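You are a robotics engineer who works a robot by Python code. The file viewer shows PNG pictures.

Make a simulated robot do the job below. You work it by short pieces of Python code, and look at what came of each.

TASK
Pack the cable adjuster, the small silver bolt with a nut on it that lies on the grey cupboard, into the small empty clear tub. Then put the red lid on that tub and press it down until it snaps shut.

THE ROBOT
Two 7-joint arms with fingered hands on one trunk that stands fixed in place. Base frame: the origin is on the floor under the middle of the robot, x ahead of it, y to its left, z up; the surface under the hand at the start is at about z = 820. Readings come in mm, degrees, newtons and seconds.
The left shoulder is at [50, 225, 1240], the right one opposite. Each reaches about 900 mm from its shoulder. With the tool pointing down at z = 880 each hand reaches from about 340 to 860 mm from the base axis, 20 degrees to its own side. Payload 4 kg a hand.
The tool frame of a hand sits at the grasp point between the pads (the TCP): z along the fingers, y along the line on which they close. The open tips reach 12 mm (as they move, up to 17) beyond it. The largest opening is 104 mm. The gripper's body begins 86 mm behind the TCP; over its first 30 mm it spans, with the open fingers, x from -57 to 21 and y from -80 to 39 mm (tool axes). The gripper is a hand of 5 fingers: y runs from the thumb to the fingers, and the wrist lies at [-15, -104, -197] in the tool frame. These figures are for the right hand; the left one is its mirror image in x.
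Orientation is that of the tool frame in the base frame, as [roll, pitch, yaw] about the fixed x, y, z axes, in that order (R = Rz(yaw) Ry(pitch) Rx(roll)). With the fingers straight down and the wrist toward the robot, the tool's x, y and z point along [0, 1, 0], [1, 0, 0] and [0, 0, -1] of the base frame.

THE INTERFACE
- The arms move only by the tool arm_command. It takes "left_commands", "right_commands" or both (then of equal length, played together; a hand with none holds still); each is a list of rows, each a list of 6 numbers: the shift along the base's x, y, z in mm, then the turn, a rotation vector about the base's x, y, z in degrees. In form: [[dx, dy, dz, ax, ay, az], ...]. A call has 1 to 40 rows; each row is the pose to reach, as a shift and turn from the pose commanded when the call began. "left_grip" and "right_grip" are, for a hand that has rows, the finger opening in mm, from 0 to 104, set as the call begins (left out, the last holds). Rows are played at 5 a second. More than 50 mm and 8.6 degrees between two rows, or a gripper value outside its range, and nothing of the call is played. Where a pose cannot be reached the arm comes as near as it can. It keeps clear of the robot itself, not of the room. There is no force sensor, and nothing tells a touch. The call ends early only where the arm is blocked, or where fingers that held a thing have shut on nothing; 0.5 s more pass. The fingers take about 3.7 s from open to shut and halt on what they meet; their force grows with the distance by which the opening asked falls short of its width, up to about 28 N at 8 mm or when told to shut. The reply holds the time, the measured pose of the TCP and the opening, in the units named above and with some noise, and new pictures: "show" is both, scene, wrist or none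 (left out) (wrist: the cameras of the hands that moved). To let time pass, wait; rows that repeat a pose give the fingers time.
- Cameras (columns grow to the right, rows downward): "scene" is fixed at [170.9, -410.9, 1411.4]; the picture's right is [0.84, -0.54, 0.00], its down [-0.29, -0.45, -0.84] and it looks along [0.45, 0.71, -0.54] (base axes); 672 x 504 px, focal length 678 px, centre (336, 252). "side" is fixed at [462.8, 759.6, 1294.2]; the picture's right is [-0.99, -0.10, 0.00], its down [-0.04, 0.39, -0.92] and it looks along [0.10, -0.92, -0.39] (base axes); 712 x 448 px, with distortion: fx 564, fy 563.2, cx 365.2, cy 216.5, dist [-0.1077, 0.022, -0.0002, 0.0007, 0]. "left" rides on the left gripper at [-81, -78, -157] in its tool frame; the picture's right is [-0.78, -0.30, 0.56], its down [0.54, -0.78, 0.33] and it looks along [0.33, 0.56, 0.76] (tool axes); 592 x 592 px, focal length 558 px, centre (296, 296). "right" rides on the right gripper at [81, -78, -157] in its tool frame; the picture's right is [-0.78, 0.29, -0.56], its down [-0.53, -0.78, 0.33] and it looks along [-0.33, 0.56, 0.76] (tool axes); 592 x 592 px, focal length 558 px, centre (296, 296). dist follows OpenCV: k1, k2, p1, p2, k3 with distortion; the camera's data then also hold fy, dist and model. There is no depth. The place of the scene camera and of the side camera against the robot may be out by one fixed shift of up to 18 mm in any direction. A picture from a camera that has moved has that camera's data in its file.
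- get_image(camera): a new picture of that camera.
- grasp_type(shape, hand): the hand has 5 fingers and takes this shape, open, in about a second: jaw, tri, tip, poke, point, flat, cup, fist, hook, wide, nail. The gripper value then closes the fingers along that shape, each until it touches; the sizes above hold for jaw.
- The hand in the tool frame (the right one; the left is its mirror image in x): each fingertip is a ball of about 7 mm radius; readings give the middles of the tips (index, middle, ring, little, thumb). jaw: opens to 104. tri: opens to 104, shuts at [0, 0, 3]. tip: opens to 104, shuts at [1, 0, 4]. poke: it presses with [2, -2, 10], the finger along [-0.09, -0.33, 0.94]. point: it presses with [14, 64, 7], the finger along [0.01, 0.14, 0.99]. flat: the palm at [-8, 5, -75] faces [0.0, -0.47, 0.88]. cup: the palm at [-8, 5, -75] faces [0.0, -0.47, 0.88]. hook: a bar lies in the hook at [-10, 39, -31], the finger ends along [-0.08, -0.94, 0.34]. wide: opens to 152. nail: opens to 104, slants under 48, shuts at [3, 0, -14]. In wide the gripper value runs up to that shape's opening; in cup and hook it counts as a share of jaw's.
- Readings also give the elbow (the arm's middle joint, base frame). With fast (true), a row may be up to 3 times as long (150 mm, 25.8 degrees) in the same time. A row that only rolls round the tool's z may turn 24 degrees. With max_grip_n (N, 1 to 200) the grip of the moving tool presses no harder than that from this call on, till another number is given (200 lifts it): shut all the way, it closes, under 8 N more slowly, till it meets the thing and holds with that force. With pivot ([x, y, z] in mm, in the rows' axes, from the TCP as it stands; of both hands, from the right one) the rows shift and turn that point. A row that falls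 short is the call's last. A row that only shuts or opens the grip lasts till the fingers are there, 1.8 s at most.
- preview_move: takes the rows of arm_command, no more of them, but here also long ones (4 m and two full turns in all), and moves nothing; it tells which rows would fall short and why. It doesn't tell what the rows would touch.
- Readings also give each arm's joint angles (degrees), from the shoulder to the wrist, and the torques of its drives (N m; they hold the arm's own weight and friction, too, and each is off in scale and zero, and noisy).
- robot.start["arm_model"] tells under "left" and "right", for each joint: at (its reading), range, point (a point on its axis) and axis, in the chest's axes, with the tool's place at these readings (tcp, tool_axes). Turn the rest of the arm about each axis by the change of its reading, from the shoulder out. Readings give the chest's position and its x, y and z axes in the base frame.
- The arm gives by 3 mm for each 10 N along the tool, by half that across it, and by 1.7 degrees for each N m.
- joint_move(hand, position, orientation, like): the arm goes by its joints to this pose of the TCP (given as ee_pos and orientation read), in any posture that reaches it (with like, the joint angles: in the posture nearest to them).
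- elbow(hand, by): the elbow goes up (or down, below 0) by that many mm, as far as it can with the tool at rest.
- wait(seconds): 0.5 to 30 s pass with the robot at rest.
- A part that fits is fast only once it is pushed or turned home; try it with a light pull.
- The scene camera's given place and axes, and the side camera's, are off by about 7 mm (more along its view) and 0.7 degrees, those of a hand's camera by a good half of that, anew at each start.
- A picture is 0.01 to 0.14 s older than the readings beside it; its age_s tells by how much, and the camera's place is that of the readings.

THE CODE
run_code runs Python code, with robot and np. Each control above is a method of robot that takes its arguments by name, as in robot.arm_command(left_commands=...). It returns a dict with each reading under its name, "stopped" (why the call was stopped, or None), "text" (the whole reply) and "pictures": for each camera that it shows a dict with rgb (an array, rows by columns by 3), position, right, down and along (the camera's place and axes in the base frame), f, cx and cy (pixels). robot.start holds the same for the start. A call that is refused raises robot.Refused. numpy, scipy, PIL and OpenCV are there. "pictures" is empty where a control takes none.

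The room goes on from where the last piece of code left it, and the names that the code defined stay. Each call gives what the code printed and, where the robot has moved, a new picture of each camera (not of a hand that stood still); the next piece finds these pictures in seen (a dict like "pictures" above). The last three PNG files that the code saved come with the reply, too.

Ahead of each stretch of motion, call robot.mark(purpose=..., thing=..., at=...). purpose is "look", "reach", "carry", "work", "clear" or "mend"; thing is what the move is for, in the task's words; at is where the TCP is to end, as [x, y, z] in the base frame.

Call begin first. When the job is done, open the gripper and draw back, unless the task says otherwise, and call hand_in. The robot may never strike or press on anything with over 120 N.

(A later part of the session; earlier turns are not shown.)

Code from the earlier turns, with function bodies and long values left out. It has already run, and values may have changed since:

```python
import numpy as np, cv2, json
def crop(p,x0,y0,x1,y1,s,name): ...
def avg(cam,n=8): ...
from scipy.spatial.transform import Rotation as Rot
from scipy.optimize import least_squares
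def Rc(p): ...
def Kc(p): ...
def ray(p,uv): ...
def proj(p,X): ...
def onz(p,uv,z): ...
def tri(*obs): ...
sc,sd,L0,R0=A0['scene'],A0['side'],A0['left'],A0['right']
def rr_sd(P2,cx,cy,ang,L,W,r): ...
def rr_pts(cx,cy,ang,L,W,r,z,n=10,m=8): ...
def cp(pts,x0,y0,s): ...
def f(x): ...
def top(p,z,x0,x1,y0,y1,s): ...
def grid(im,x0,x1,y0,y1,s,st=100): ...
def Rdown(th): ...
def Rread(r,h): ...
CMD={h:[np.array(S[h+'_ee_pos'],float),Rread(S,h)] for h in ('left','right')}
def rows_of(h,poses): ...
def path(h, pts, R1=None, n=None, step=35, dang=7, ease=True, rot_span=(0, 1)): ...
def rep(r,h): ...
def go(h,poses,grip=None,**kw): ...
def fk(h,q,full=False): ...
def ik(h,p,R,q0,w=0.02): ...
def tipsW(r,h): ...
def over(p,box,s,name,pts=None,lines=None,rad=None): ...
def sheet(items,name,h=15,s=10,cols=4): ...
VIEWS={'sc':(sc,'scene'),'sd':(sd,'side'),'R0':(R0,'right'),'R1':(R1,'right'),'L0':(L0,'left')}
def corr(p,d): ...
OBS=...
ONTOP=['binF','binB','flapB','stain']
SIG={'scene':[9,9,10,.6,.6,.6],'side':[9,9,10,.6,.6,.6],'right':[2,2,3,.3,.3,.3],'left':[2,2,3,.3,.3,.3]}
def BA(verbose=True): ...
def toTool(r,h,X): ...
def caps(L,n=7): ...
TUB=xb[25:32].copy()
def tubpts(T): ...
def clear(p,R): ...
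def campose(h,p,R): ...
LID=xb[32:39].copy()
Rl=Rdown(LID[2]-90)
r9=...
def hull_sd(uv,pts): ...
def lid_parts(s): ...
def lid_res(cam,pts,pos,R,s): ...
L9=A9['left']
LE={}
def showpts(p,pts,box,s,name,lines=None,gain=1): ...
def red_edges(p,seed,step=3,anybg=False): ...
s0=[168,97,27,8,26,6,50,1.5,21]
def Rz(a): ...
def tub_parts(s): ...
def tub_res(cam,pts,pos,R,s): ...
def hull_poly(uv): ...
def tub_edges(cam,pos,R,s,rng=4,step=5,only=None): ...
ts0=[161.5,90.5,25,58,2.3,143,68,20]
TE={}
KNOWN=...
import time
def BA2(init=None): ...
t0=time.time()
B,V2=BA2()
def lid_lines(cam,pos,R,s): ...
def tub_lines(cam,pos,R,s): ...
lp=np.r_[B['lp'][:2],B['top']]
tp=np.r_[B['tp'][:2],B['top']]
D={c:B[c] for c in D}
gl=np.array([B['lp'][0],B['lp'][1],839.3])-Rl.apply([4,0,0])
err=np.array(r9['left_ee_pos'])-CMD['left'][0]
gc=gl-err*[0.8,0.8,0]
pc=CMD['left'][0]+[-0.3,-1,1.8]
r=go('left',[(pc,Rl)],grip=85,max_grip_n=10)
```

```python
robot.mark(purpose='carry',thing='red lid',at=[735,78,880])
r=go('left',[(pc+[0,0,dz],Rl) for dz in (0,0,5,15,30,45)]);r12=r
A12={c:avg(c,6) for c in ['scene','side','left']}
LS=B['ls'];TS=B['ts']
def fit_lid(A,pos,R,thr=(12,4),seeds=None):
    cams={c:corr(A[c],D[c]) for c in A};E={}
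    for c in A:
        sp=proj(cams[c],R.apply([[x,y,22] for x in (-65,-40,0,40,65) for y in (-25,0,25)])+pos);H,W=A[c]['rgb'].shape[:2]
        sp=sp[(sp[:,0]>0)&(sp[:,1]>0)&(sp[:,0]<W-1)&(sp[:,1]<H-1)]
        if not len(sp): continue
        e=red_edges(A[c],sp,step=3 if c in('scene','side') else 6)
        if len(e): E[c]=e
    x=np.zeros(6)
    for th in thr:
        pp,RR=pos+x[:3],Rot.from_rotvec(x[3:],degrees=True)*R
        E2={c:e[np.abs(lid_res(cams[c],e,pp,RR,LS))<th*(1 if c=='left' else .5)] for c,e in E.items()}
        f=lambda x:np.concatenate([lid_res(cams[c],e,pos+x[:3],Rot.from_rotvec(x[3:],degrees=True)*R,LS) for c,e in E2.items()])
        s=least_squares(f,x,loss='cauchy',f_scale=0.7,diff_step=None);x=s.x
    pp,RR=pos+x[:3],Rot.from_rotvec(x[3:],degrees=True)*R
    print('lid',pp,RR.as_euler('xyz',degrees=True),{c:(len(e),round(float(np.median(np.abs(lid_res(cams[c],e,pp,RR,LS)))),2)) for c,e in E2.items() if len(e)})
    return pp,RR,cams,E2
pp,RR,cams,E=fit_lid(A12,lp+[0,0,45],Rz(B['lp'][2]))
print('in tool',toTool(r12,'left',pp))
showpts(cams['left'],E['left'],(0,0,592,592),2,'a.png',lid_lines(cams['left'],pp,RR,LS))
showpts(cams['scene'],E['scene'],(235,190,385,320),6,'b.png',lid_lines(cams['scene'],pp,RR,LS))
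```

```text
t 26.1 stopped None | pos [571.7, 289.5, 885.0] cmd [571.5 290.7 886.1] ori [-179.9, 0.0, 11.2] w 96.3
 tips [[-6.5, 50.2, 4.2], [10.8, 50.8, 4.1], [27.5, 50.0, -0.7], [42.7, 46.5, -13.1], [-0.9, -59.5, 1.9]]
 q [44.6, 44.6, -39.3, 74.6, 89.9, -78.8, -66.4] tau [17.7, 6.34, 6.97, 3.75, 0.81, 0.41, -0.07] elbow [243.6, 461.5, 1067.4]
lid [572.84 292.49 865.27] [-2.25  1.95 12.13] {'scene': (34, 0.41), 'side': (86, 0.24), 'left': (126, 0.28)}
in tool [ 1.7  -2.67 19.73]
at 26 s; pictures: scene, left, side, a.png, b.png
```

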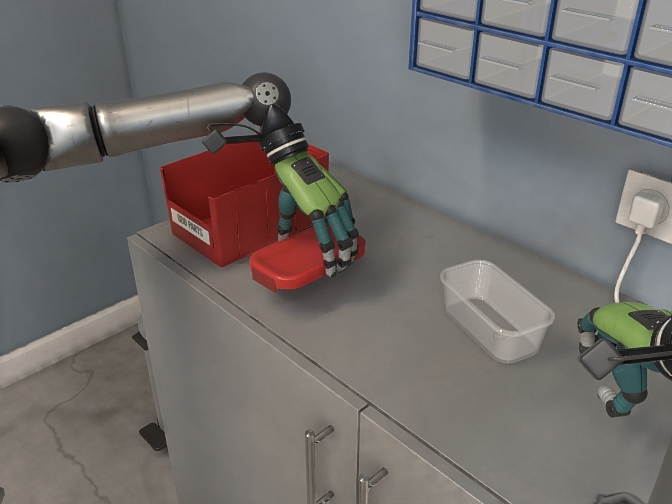

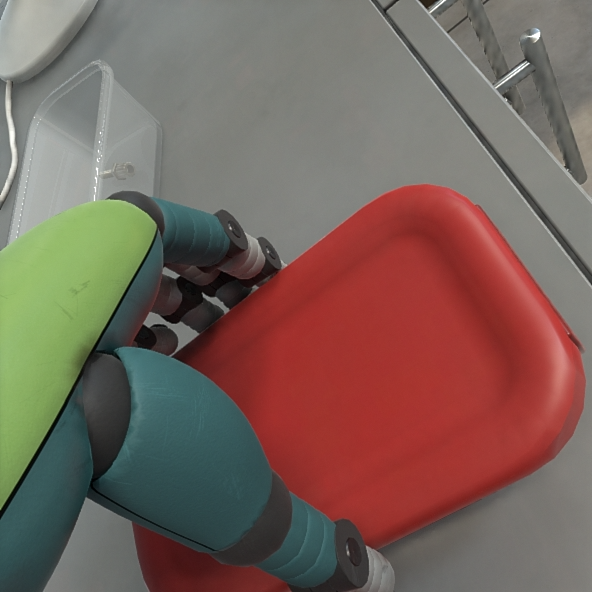

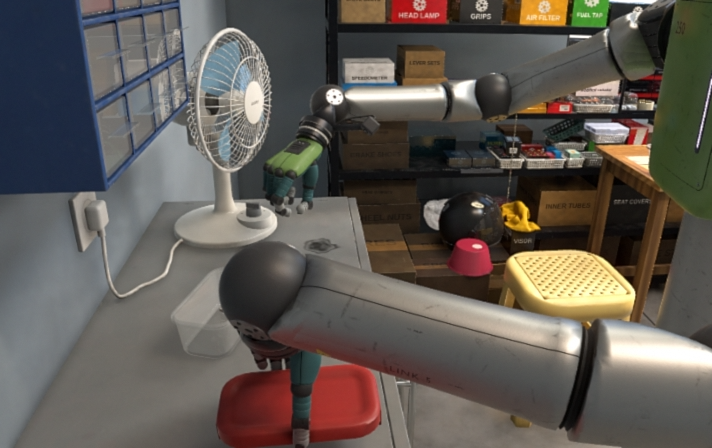

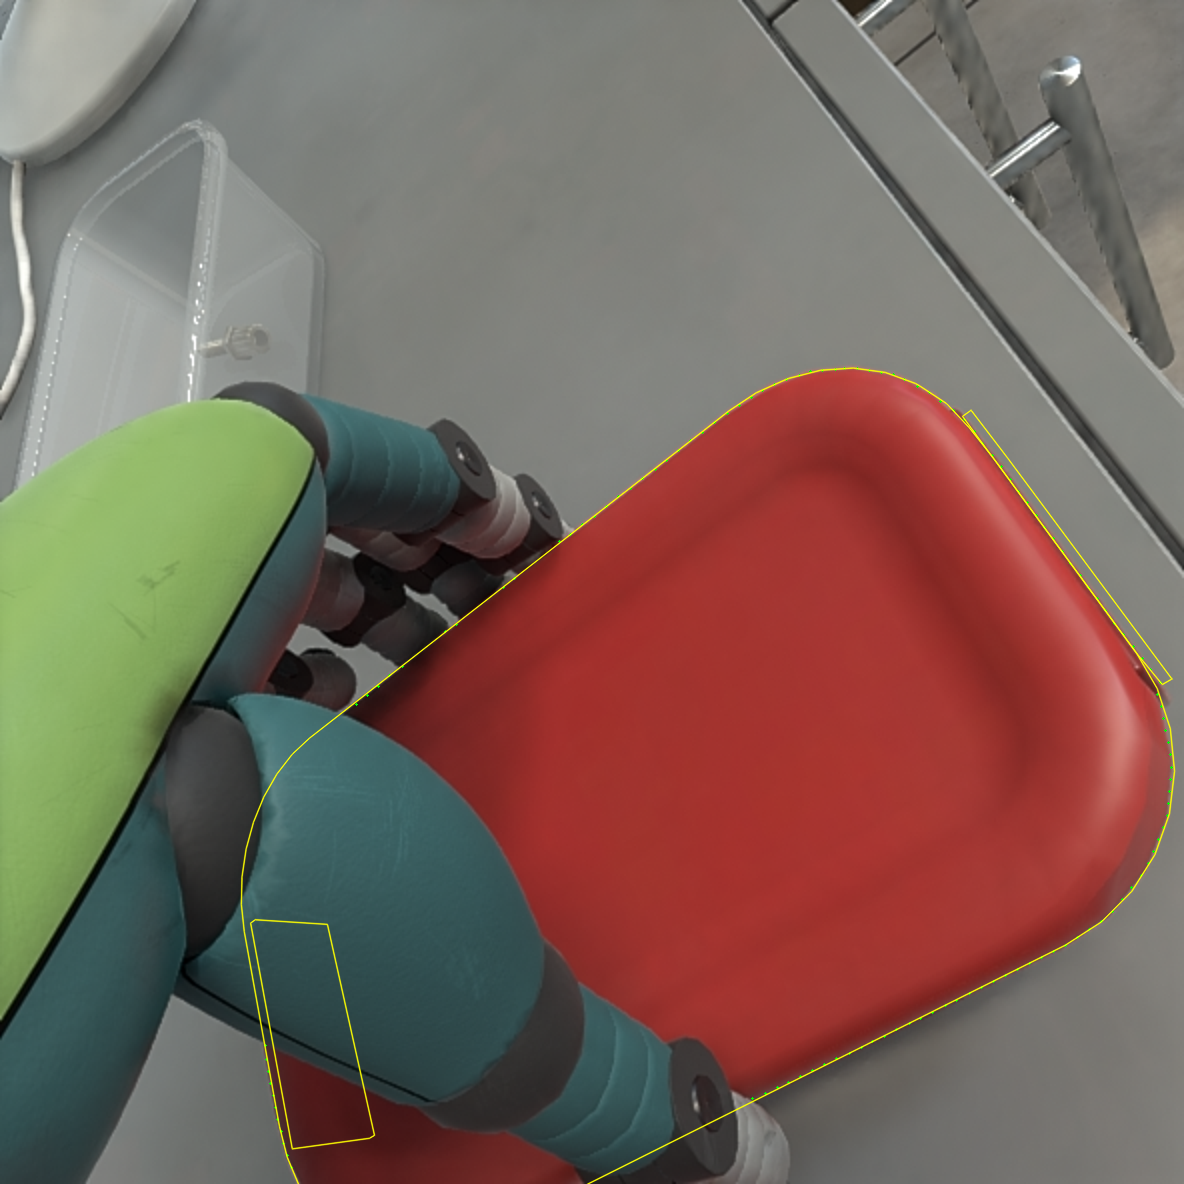

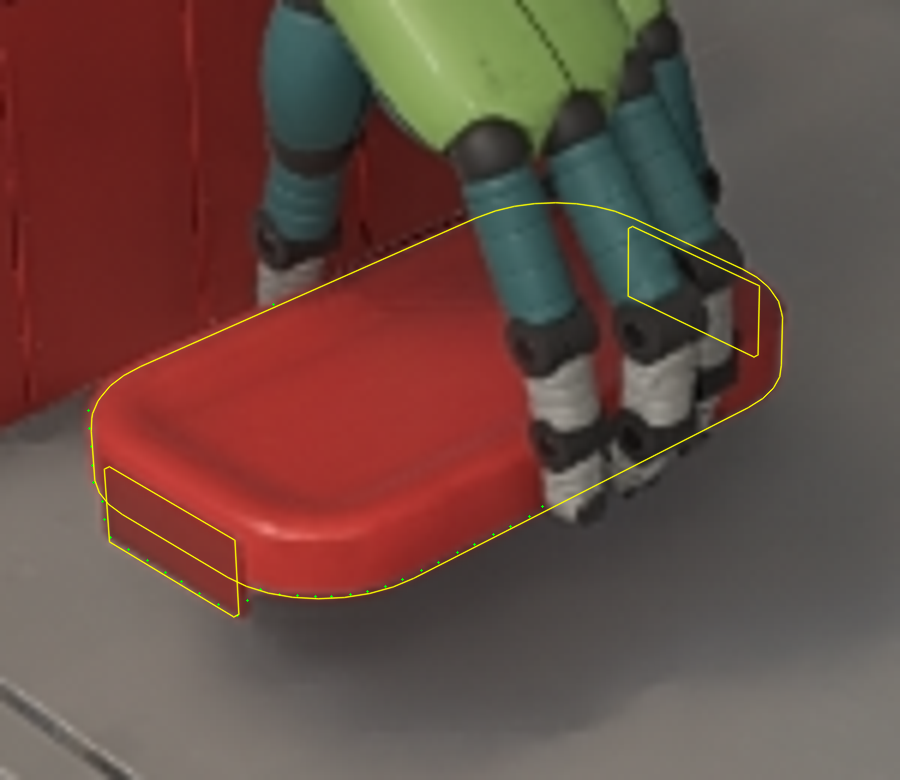

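```python
def inhand(r,pp,RR): 
    Rh=Rread(r,'left');return Rh.inv().apply(pp-r['left_ee_pos']),Rh.inv()*RR
def hand_for(ih,pl,Rlid):
    Rh=Rlid*ih[1].inv();return np.array(pl)-Rh.apply(ih[0]),Rh
ih=inhand(r12,pp,RR);rim=B['top'][0]+TS[3];Rtub=Rz(B['tp'][2])
ph,Rh=hand_for(ih,[tp[0],tp[1],rim+12],Rtub);print(ph,Rh.as_euler('xyz',degrees=True))
ps=path('left',[(575,285,955),(ph[0]-5,ph[1]+5,965),ph],Rh,step=28,dang=7,rot_span=(0,0.9))
print(np.array([p for p,_ in ps]))
pv=robot.preview_move(left_commands=rows_of('left',ps+[(ph-[0,0,45],Rh)]))['text'];print(pv)
if 'short' not in pv:
    robot.mark(purpose='carry',thing='red lid',at=[float(ph[0]),float(ph[1]),880])
    r=go('left',ps);r13=r
    A13={c:avg(c,8) for c in ['scene','side','left','right']}
    Rn=Rread(r,'left');pp,RR,cams,E=fit_lid(A13,Rn.apply(ih[0])+r['left_ee_pos'],Rn*ih[1])
    print('tub',tp,B['tp'][2],rim)
    showpts(cams['left'],E['left'],(0,0,592,592),2,'a.png',lid_lines(cams['left'],pp,RR,LS)[:1]+tub_lines(cams['left'],tp,Rtub,TS))
    showpts(cams['scene'],E['scene'],(420,210,580,380),6,'b.png',lid_lines(cams['scene'],pp,RR,LS)[:1]+tub_lines(cams['scene'],tp,Rtub,TS))
    showpts(cams['right'],E['right'],(170,0,410,280),4,'c.png',lid_lines(cams['right'],pp,RR,LS)[:1]+tub_lines(cams['right'],tp,Rtub,TS))
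```

```text
[738.28  78.85 911.34] [-177.62   -1.92   83.19]
[[574.48 286.68 899.8 ]
 [582.05 276.84 912.55]
 [592.91 262.86 922.88]
 [605.91 246.21 930.97]
 [620.35 227.76 937.13]
 [635.72 208.18 941.56]
 [651.57 188.01 944.36]
 [667.52 167.76 945.57]
 [683.18 147.91 945.19]
 [698.15 128.98 943.13]
 [711.99 111.51 939.22]
 [724.17  96.21 933.06]
 [733.72  84.32 923.87]
 [738.28  78.85 911.34]]
every row is in reach
left fingertips at the last pose, as now bent (base frame): [[788.0, 67.0, 860.0], [790.0, 84.0, 861.0], [792.0, 101.0, 865.0], [789.0, 116.0, 879.0], [679.0, 85.0, 867.0]]
t 29.4 stopped None | pos [737.2, 77.9, 913.2] cmd [738.3  78.9 911.3] ori [-177.5, -1.8, 83.0] w 92.6
 tips [[-6.5, 50.2, 4.2], [10.8, 50.8, 4.1], [26.9, 51.1, -0.6], [42.7, 46.5, -13.1], [-0.9, -59.5, 1.9]]
 q [61.1, 9.3, -50.8, 55.9, 30.2, -67.9, 27.8] tau [22.01, 0.44, 4.72, 5.34, -0.43, 0.88, 0.03] elbow [361.9, 261.5, 1083.5]
lid [734.05  80.4  893.23] [ 1.17  1.14 83.93] {'scene': (82, 0.28), 'side': (59, 0.5), 'left': (133, 0.32), 'right': (40, 0.58)}
tub [735.09  81.6  820.81] 84.19531133664121 879.805457343228
at 29 s; pictures: scene, left, side, a.png, b.png, c.png
```

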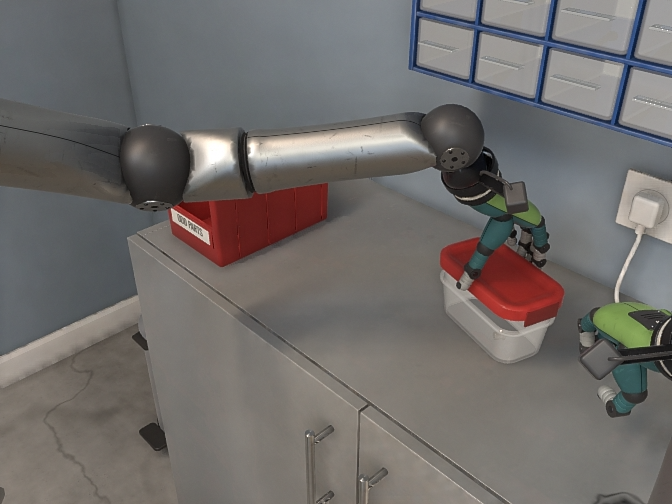

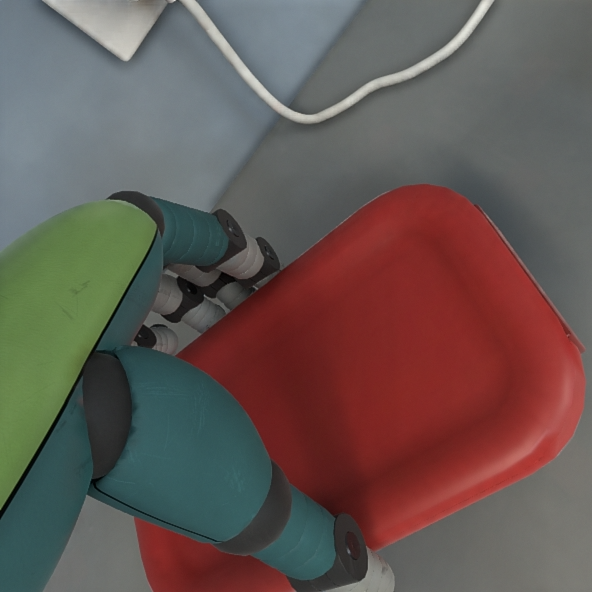

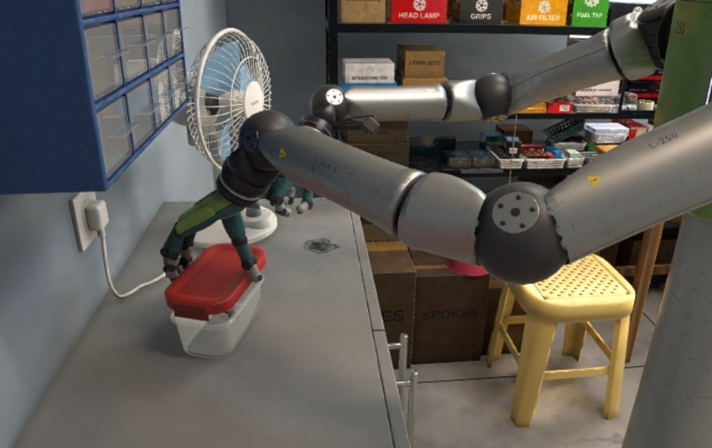

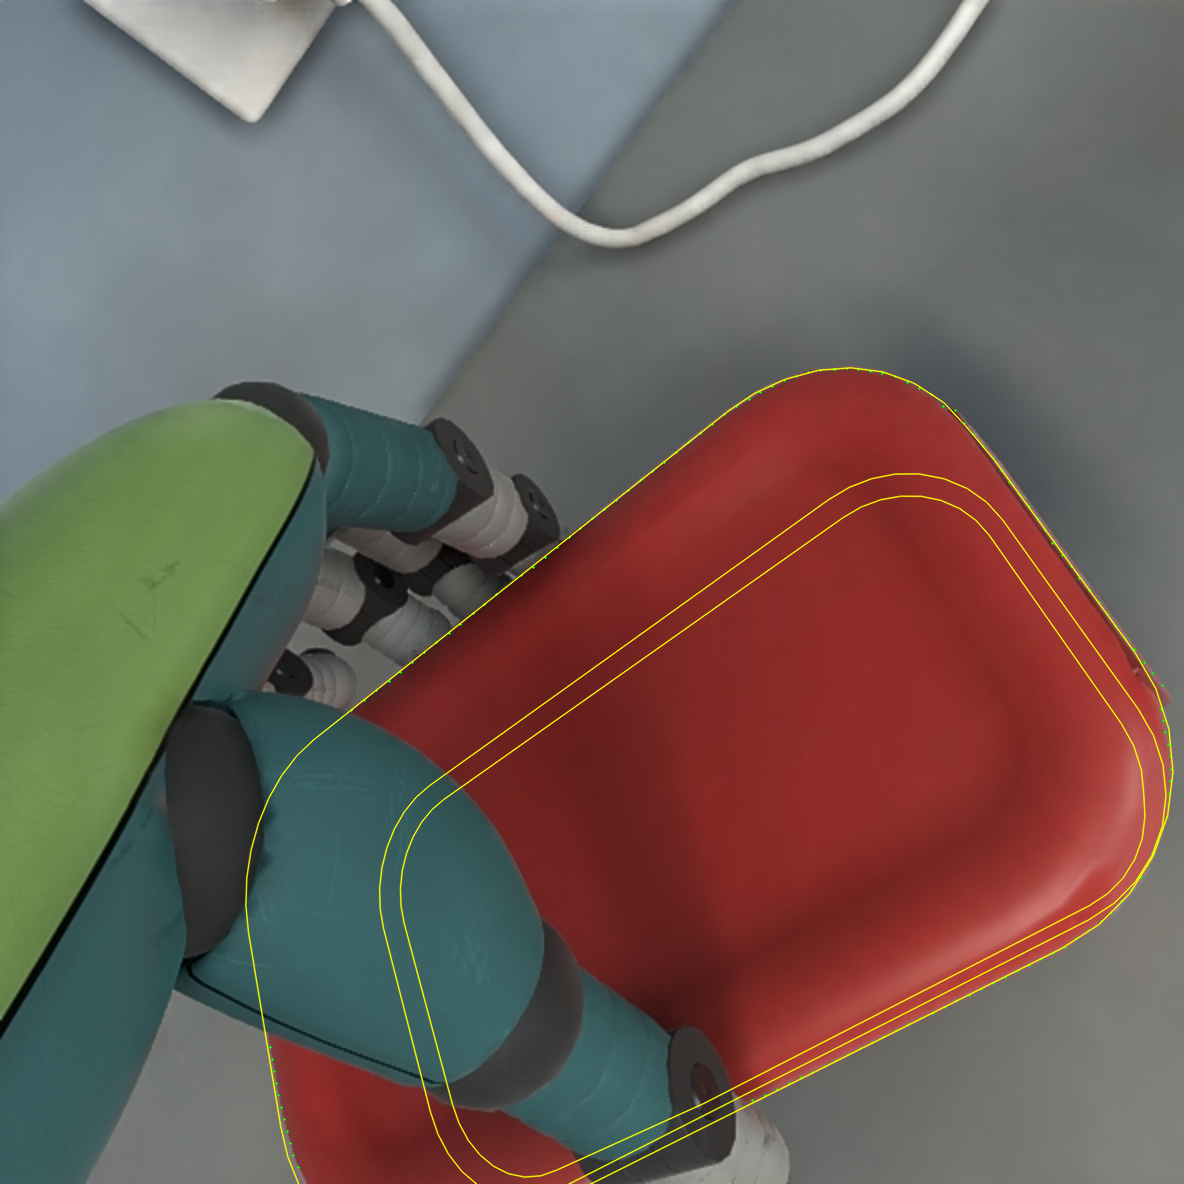

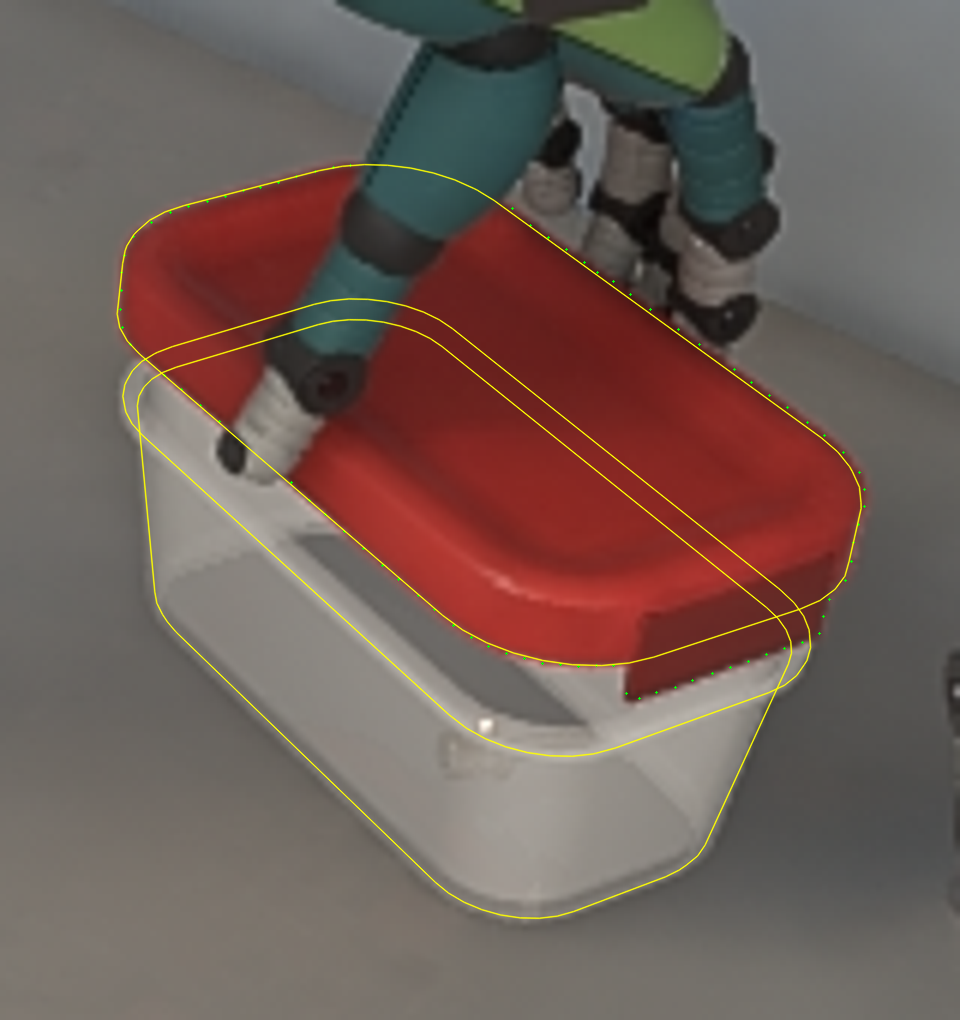

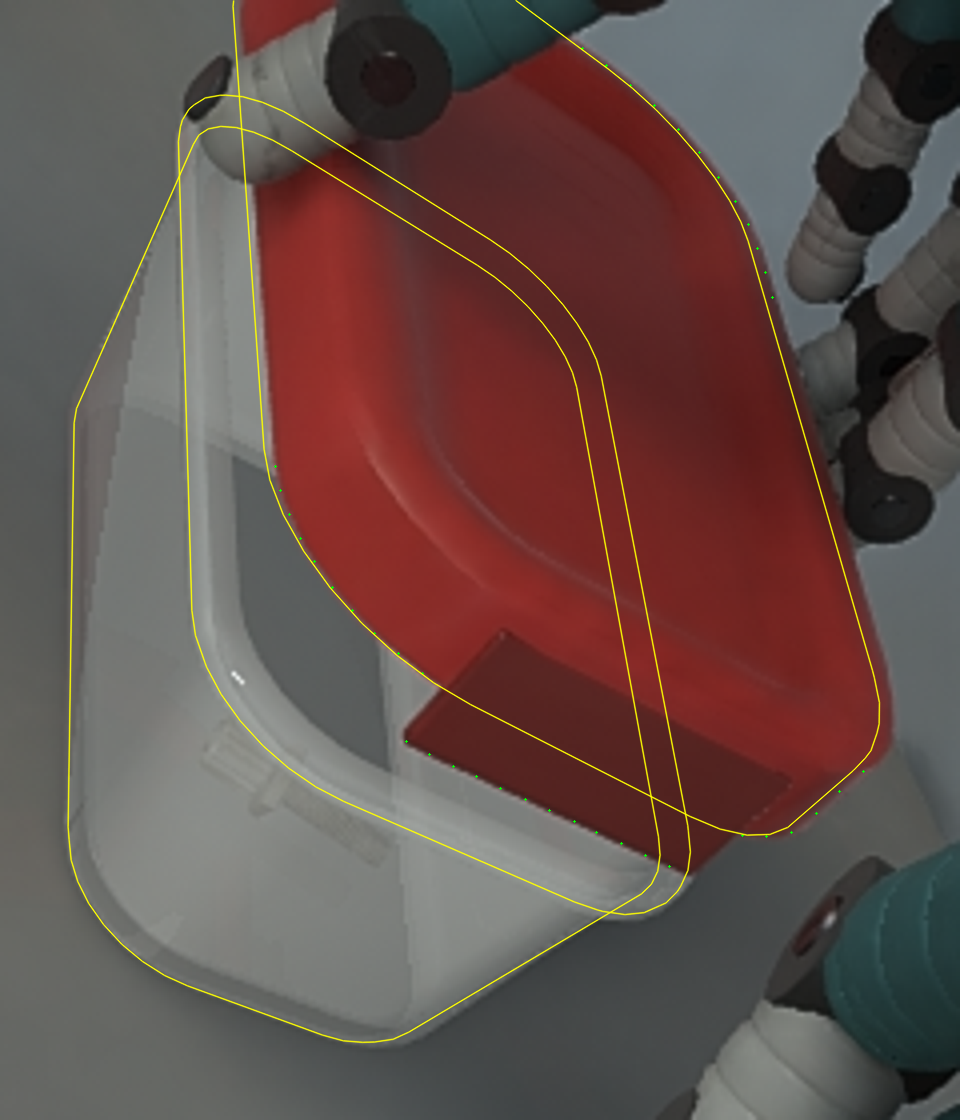

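```python
def align_right(pic):
    # register to the R7 picture on the still background and the tub's foot
    a=cv2.cvtColor(V2['R7']['rgb'],cv2.COLOR_RGB2GRAY).astype('f4');b=cv2.cvtColor(pic['rgb'],cv2.COLOR_RGB2GRAY).astype('f4')
    hp=lambda x:cv2.GaussianBlur(x,(0,0),1)-cv2.GaussianBlur(x,(0,0),3)
    a,b=hp(a),hp(b);out=[]
    for x0,y0,x1,y1 in ((180,215,290,270),(520,130,588,235)):
        W=np.eye(2,3,dtype='f4');cc,W=cv2.findTransformECC(a[y0:y1,x0:x1],b[y0:y1,x0:x1],W,cv2.MOTION_TRANSLATION);out.append((cc,W[:,2]))
    return out
al=align_right(A13['right']);print(al)
def fit2(A,pos,R,shift,use=('scene','side','right'),thr=(4,2)):
    cams={c:corr(A[c],D[c]) for c in use}
    if 'right' in use: cams['right']=dict(V2['R7'],rgb=A['right']['rgb'],cx=296+shift[0],cy=296+shift[1])
    E={}
    for c in use:
        sp=proj(cams[c],R.apply([[x,y,22] for x in (-65,-40,0,40,65) for y in (-25,0,25)])+pos);H,W=A[c]['rgb'].shape[:2]
        sp=sp[(sp[:,0]>0)&(sp[:,1]>0)&(sp[:,0]<W-1)&(sp[:,1]<H-1)]
        E[c]=red_edges(A[c],sp,step=2 if c in('scene','side') else 4,anybg=True)
    x=np.zeros(6)
    for th in thr:
        pp,RR=pos+x[:3],Rot.from_rotvec(x[3:],degrees=True)*R
        E2={c:e[np.abs(lid_res(cams[c],e,pp,RR,LS))<th*(.5 if c in('scene','side') else 1)] for c,e in E.items()}
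        f=lambda x:np.concatenate([lid_res(cams[c],e,pos+x[:3],Rot.from_rotvec(x[3:],degrees=True)*R,LS) for c,e in E2.items()])
        s=least_squares(f,x,loss='cauchy',f_scale=0.5);x=s.x
    pp,RR=pos+x[:3],Rot.from_rotvec(x[3:],degrees=True)*R
    print(use,'lid',pp,RR.as_euler('xyz',degrees=True),{c:(len(e),round(float(np.median(np.abs(lid_res(cams[c],e,pp,RR,LS)))),2)) for c,e in E2.items() if len(e)})
    return pp,RR,cams,E2
LS=LS.copy();LS[6]=48
for use in (('scene','side'),('side','right'),('scene','side','right','left'),('scene','side','right')):
    p2,R2_,cams,E=fit2(A13,pp,RR,al[0][1],use)
# rim only fit of the tub in the same three cameras
for vs in (('sc','sd','R7'),('sc','sd','R7','R5','L0','R0','L9')):
    EE={v:tub_edges(V2[v],tp,Rtub,TS,rng=2 if v in('sc','sd') else 4,step=3,only=0) for v in vs}
    s=least_squares(lambda x:np.concatenate([hull_sd(proj(V2[v],Rz(x[2]).apply(tub_parts(np.r_[x[3:7],TS[4:]])[0])+[x[0],x[1],tp[2]]),e) for v,e in EE.items()]),np.r_[B['tp'],TS[:4]],loss='cauchy',f_scale=.5);print(s.x,np.median(np.abs(s.fun)))
showpts(cams['side'],E['side'],(150,225,290,365),7,'a.png',lid_lines(cams['side'],p2,R2_,LS)+tub_lines(cams['side'],tp,Rtub,TS)[:1])
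showpts(cams['right'],E['right'],(170,0,410,280),4,'c.png',lid_lines(cams['right'],p2,R2_,LS)+tub_lines(cams['right'],tp,Rtub,TS)[:1])
```

```text
[(0.9705108689205196, array([ 1.17, -0.56], dtype=float32)), (0.9690241170748943, array([ 1.59, -0.34], dtype=float32))]
('scene', 'side') lid [733.9   79.55 893.95] [ 0.2   1.4  83.64] {'scene': (125, 0.1), 'side': (95, 0.13)}
('side', 'right') lid [734.44  79.52 893.76] [ 0.35  1.26 84.19] {'side': (96, 0.19), 'right': (110, 0.16)}
('scene', 'side', 'right', 'left') lid [733.95  80.45 893.44] [ 1.22  0.93 84.07] {'scene': (127, 0.34), 'side': (90, 0.43), 'right': (102, 0.64), 'left': (187, 0.33)}
('scene', 'side', 'right') lid [734.36  79.62 893.76] [ 0.36  1.25 84.12] {'scene': (125, 0.17), 'side': (96, 0.17), 'right': (110, 0.25)}
[734.25  81.66  84.47 159.96  90.23  24.93  59.11] 0.17074426152009892
[735.01  81.5   84.53 159.98  88.82  24.7   59.07] 0.2503080806064304
at 29 s; pictures: a.png, c.png
```

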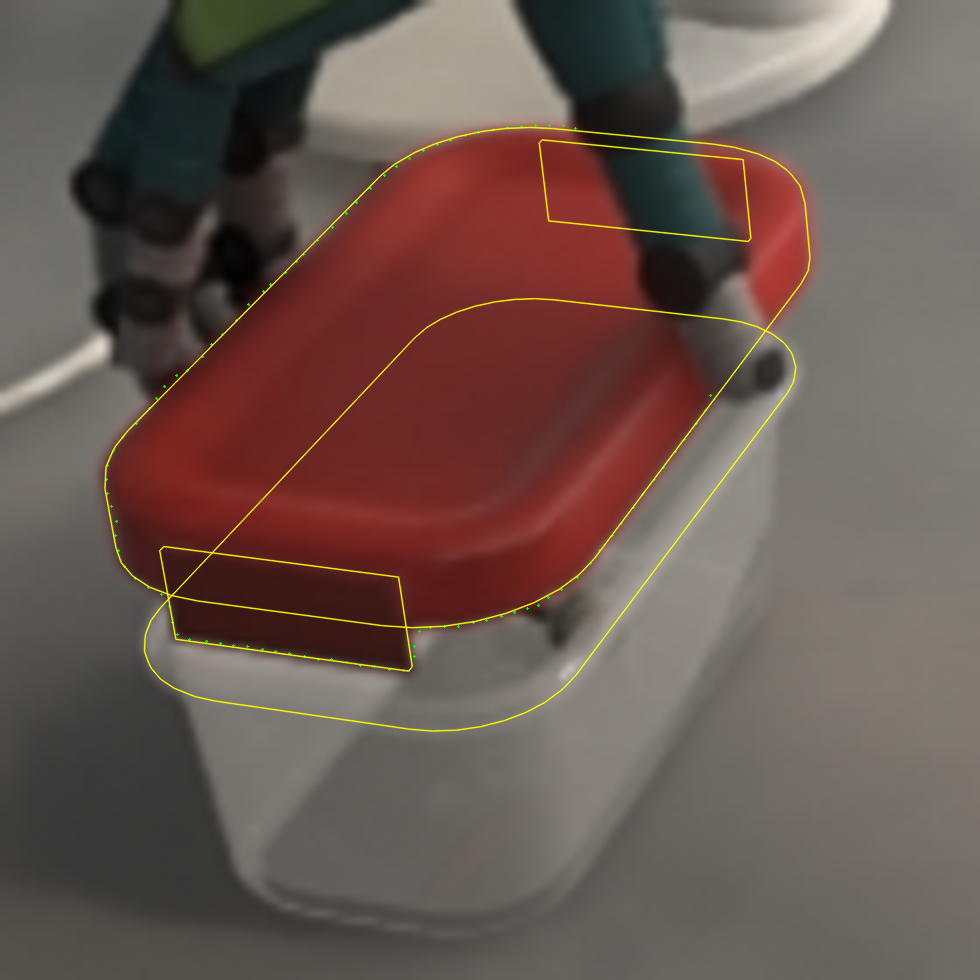

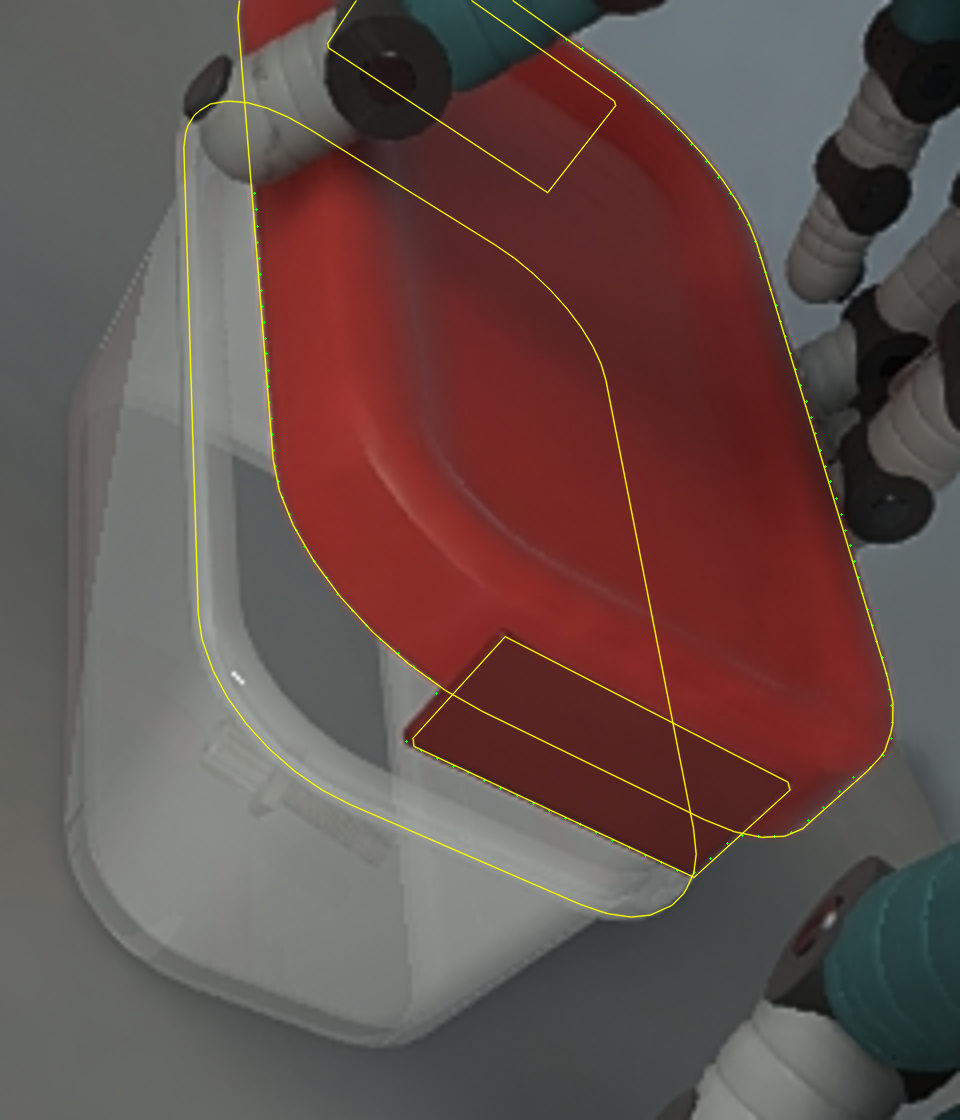

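```python
LS[6]=49.5
TC=np.array([734.7,81.6]);Rtub=Rz(84.4)
ih=inhand(r13,p2,R2_)
ph,Rh=hand_for(ih,[*TC,rim-6],Rtub)
dR=CMD['left'][1]*Rread(r13,'left').inv()
Rcm=Rot.from_rotvec(dR.as_rotvec()*0.7)*Rh
pcm=ph+[0.5,0.7,0];print(ph,pcm)
robot.mark(purpose='carry',thing='red lid',at=[float(ph[0]),float(ph[1]),882])
r=go('left',path('left',[pcm+[0,0,14],pcm],Rcm,n=5));r14=r
def look(r,pos,R,thr=(6,3,2)):
    A={c:avg(c,6) for c in ['scene','side','right']};al=align_right(A['right']);print(al)
    p2,R2_,cams,E=fit2(A,pos,R,al[1][1]-[.4,.2],thr=thr)
    showpts(cams['side'],E['side'],(150,235,290,365),7,'a.png',lid_lines(cams['side'],p2,R2_,LS)[:1]+tub_lines(cams['side'],tp,Rtub,TS)[1:])
    showpts(cams['scene'],E['scene'],(420,220,580,380),6,'b.png',lid_lines(cams['scene'],p2,R2_,LS)[:1]+tub_lines(cams['scene'],tp,Rtub,TS)[1:])
    showpts(cams['right'],E['right'],(170,0,410,280),4,'c.png',lid_lines(cams['right'],p2,R2_,LS)[:1]+tub_lines(cams['right'],tp,Rtub,TS)[1:])
    return A,p2,R2_
Rn=Rread(r,'left');A14,p14,R14=look(r,Rn.apply(ih[0])+r['left_ee_pos'],Rn*ih[1]);print(inhand(r,p14,R14)[0],ih[0])
```

```text
[737.39  79.48 893.23] [737.89  80.18 893.23]
t 30.9 stopped None | pos [736.4, 80.1, 894.1] cmd [737.9  80.2 893.2] ori [-177.8, -3.4, 83.5] w 93.1
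 tips [[-4.4, 50.9, 4.5], [10.8, 50.8, 4.1], [26.9, 51.1, -0.6], [42.7, 46.5, -13.1], [-0.9, -59.5, 1.9]]
 q [60.4, 9.3, -53.4, 54.7, 29.0, -65.9, 29.5] tau [22.32, 0.82, 5.5, 5.38, -0.37, 0.85, 0.03] elbow [357.4, 264.8, 1078.9]
[(0.4644219957523158, array([-0.76, -1.13], dtype=float32)), (0.9655831798959573, array([ 1.73, -0.48], dtype=float32))]
('scene', 'side', 'right') lid [733.98  82.62 874.08] [ 0.1  -0.16 84.44] {'scene': (126, 0.12), 'side': (95, 0.13), 'right': (110, 0.15)}
[ 1.04 -1.92 20.2 ] [ 0.75 -2.18 19.59]
at 31 s; pictures: scene, left, side, a.png, b.png, c.png
```

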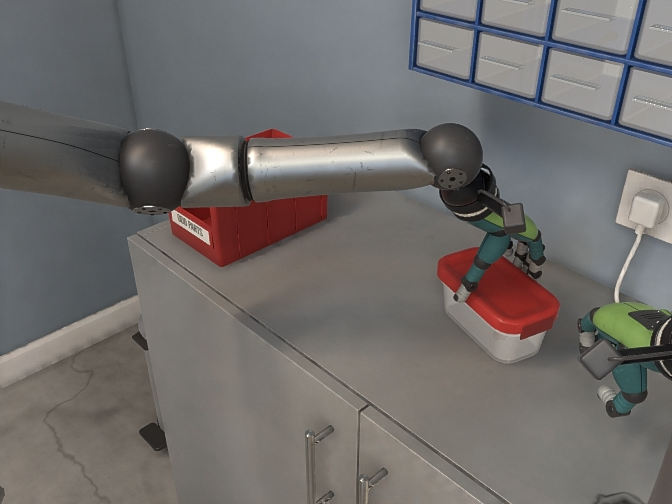

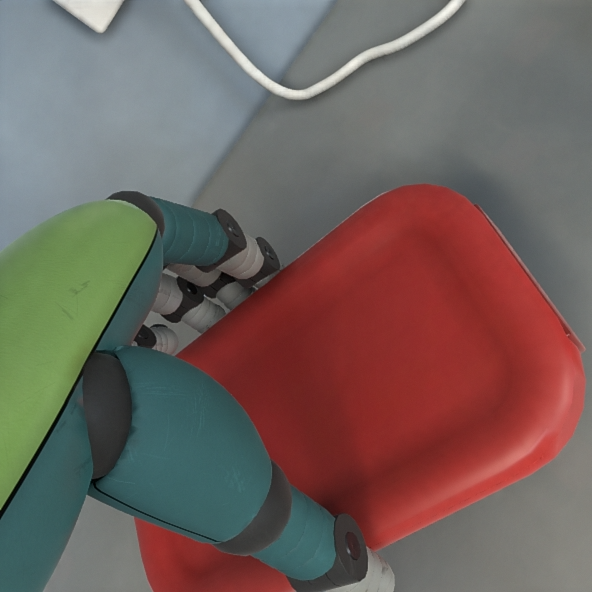

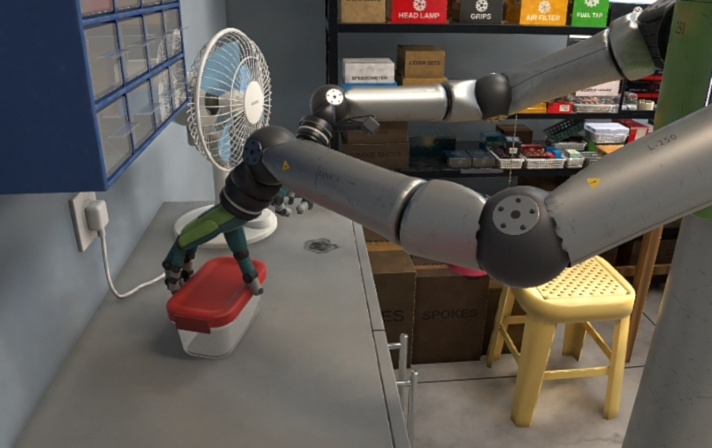

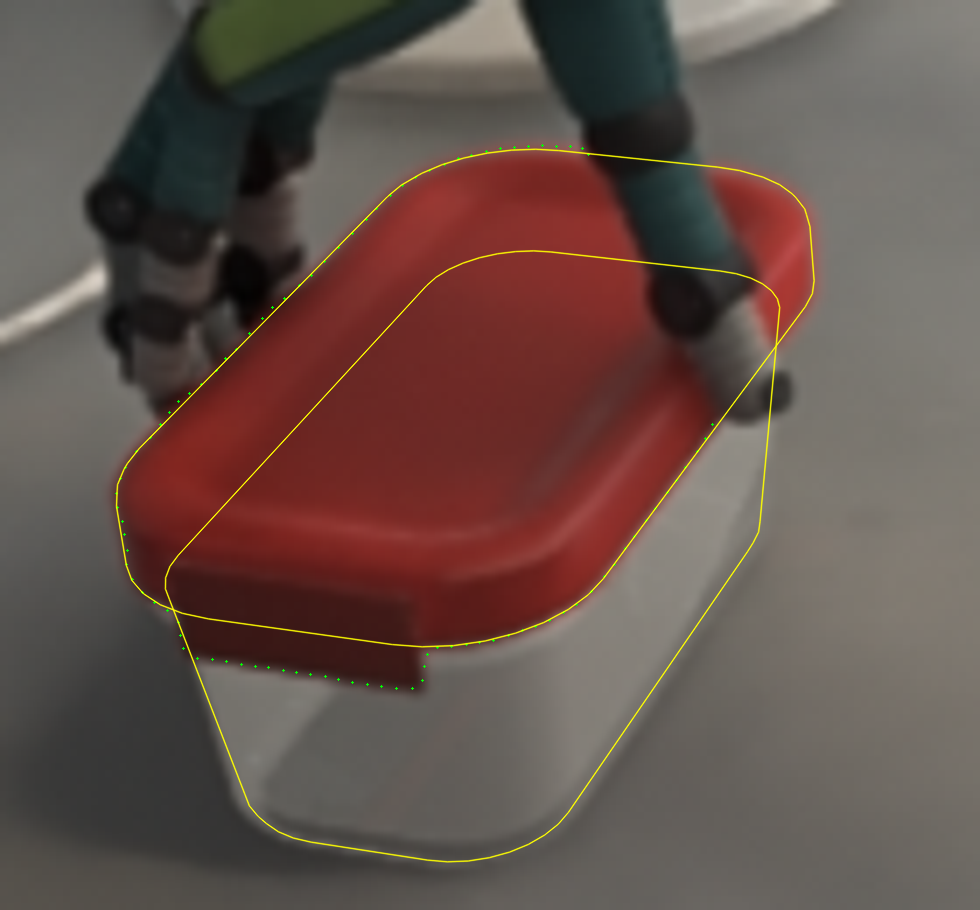

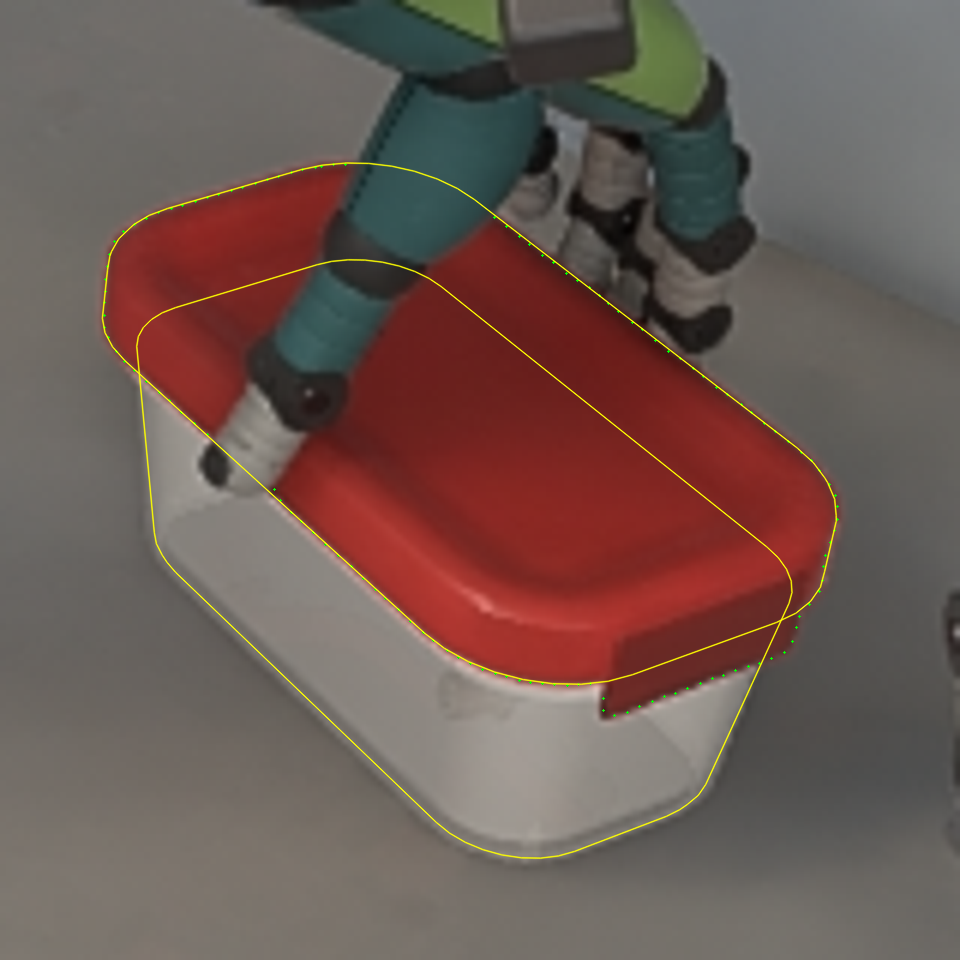

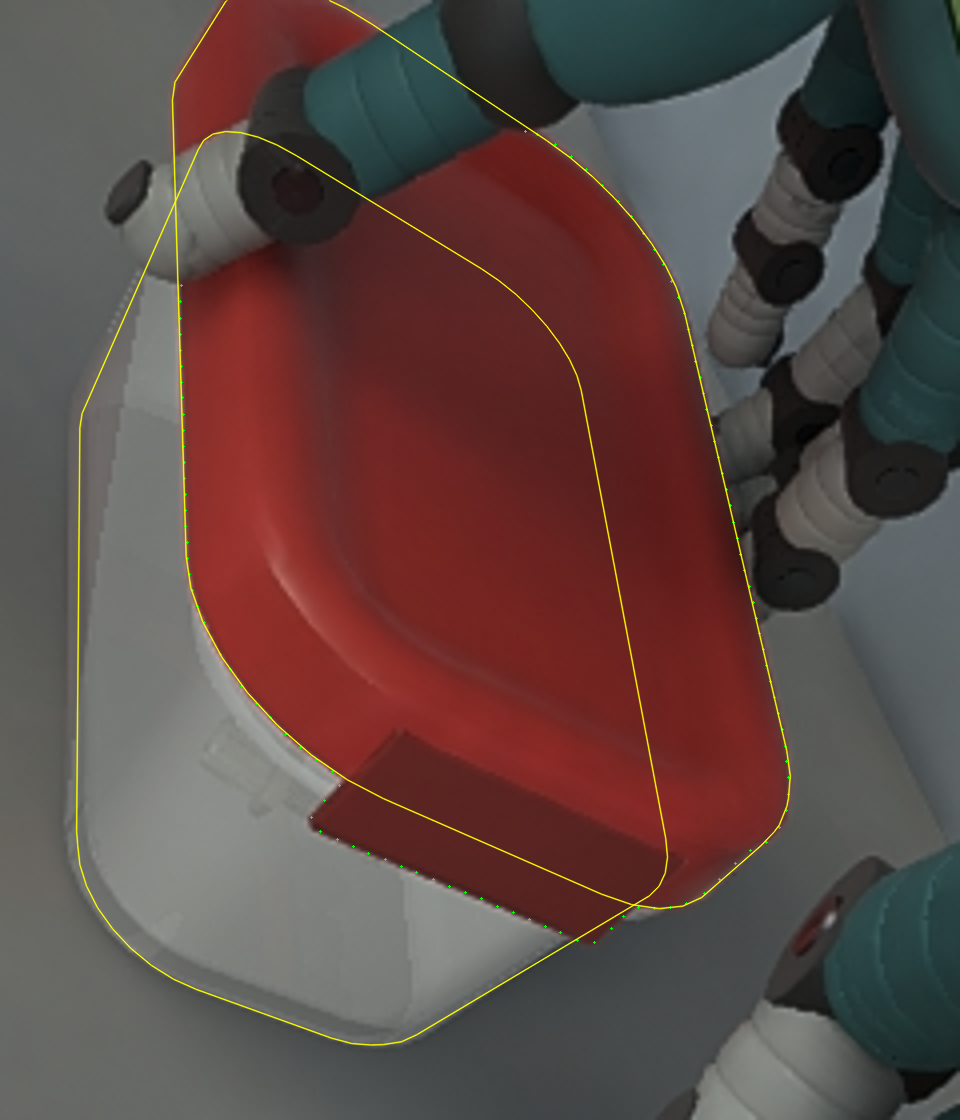

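```python
r=go('left',path('left',[CMD['left'][0]+[0.3,-0.9,-2],CMD['left'][0]+[0.3,-0.9,-10]],n=4));r15=r
ih=inhand(r14,p14,R14)
Rn=Rread(r,'left');A15,p15,R15=look(r,Rn.apply(ih[0])+r['left_ee_pos'],Rn*ih[1],thr=(12,6,3,2));print(inhand(r,p15,R15)[0],ih[0])
```

```text
t 32.0 stopped None | pos [736.8, 80.4, 884.0] cmd [738.2  79.3 883.2] ori [-178.0, -3.2, 83.5] w 94.1
 tips [[-5.8, 51.1, 4.5], [10.8, 50.8, 4.1], [28.0, 51.6, -0.3], [42.7, 46.5, -13.1], [0.1, -59.7, 2.1]]
 q [59.8, 8.9, -53.4, 53.7, 28.6, -64.5, 29.6] tau [22.4, -0.43, 4.77, 5.1, -0.38, 0.86, 0.01] elbow [352.8, 261.0, 1076.1]
[(0.47510230139778215, array([2.3 , 0.45], dtype=float32)), (0.9725945678706596, array([ 1.64, -0.28], dtype=float32))]
('scene', 'side', 'right') lid [733.68  81.13 864.32] [ 0.31 -0.27 84.07] {'scene': (128, 0.14), 'side': (96, 0.15), 'right': (108, 0.17)}
[-0.73 -2.49 19.77] [ 1.04 -1.92 20.2 ]
at 32 s; pictures: scene, left, side, a.png, b.png, c.png
```

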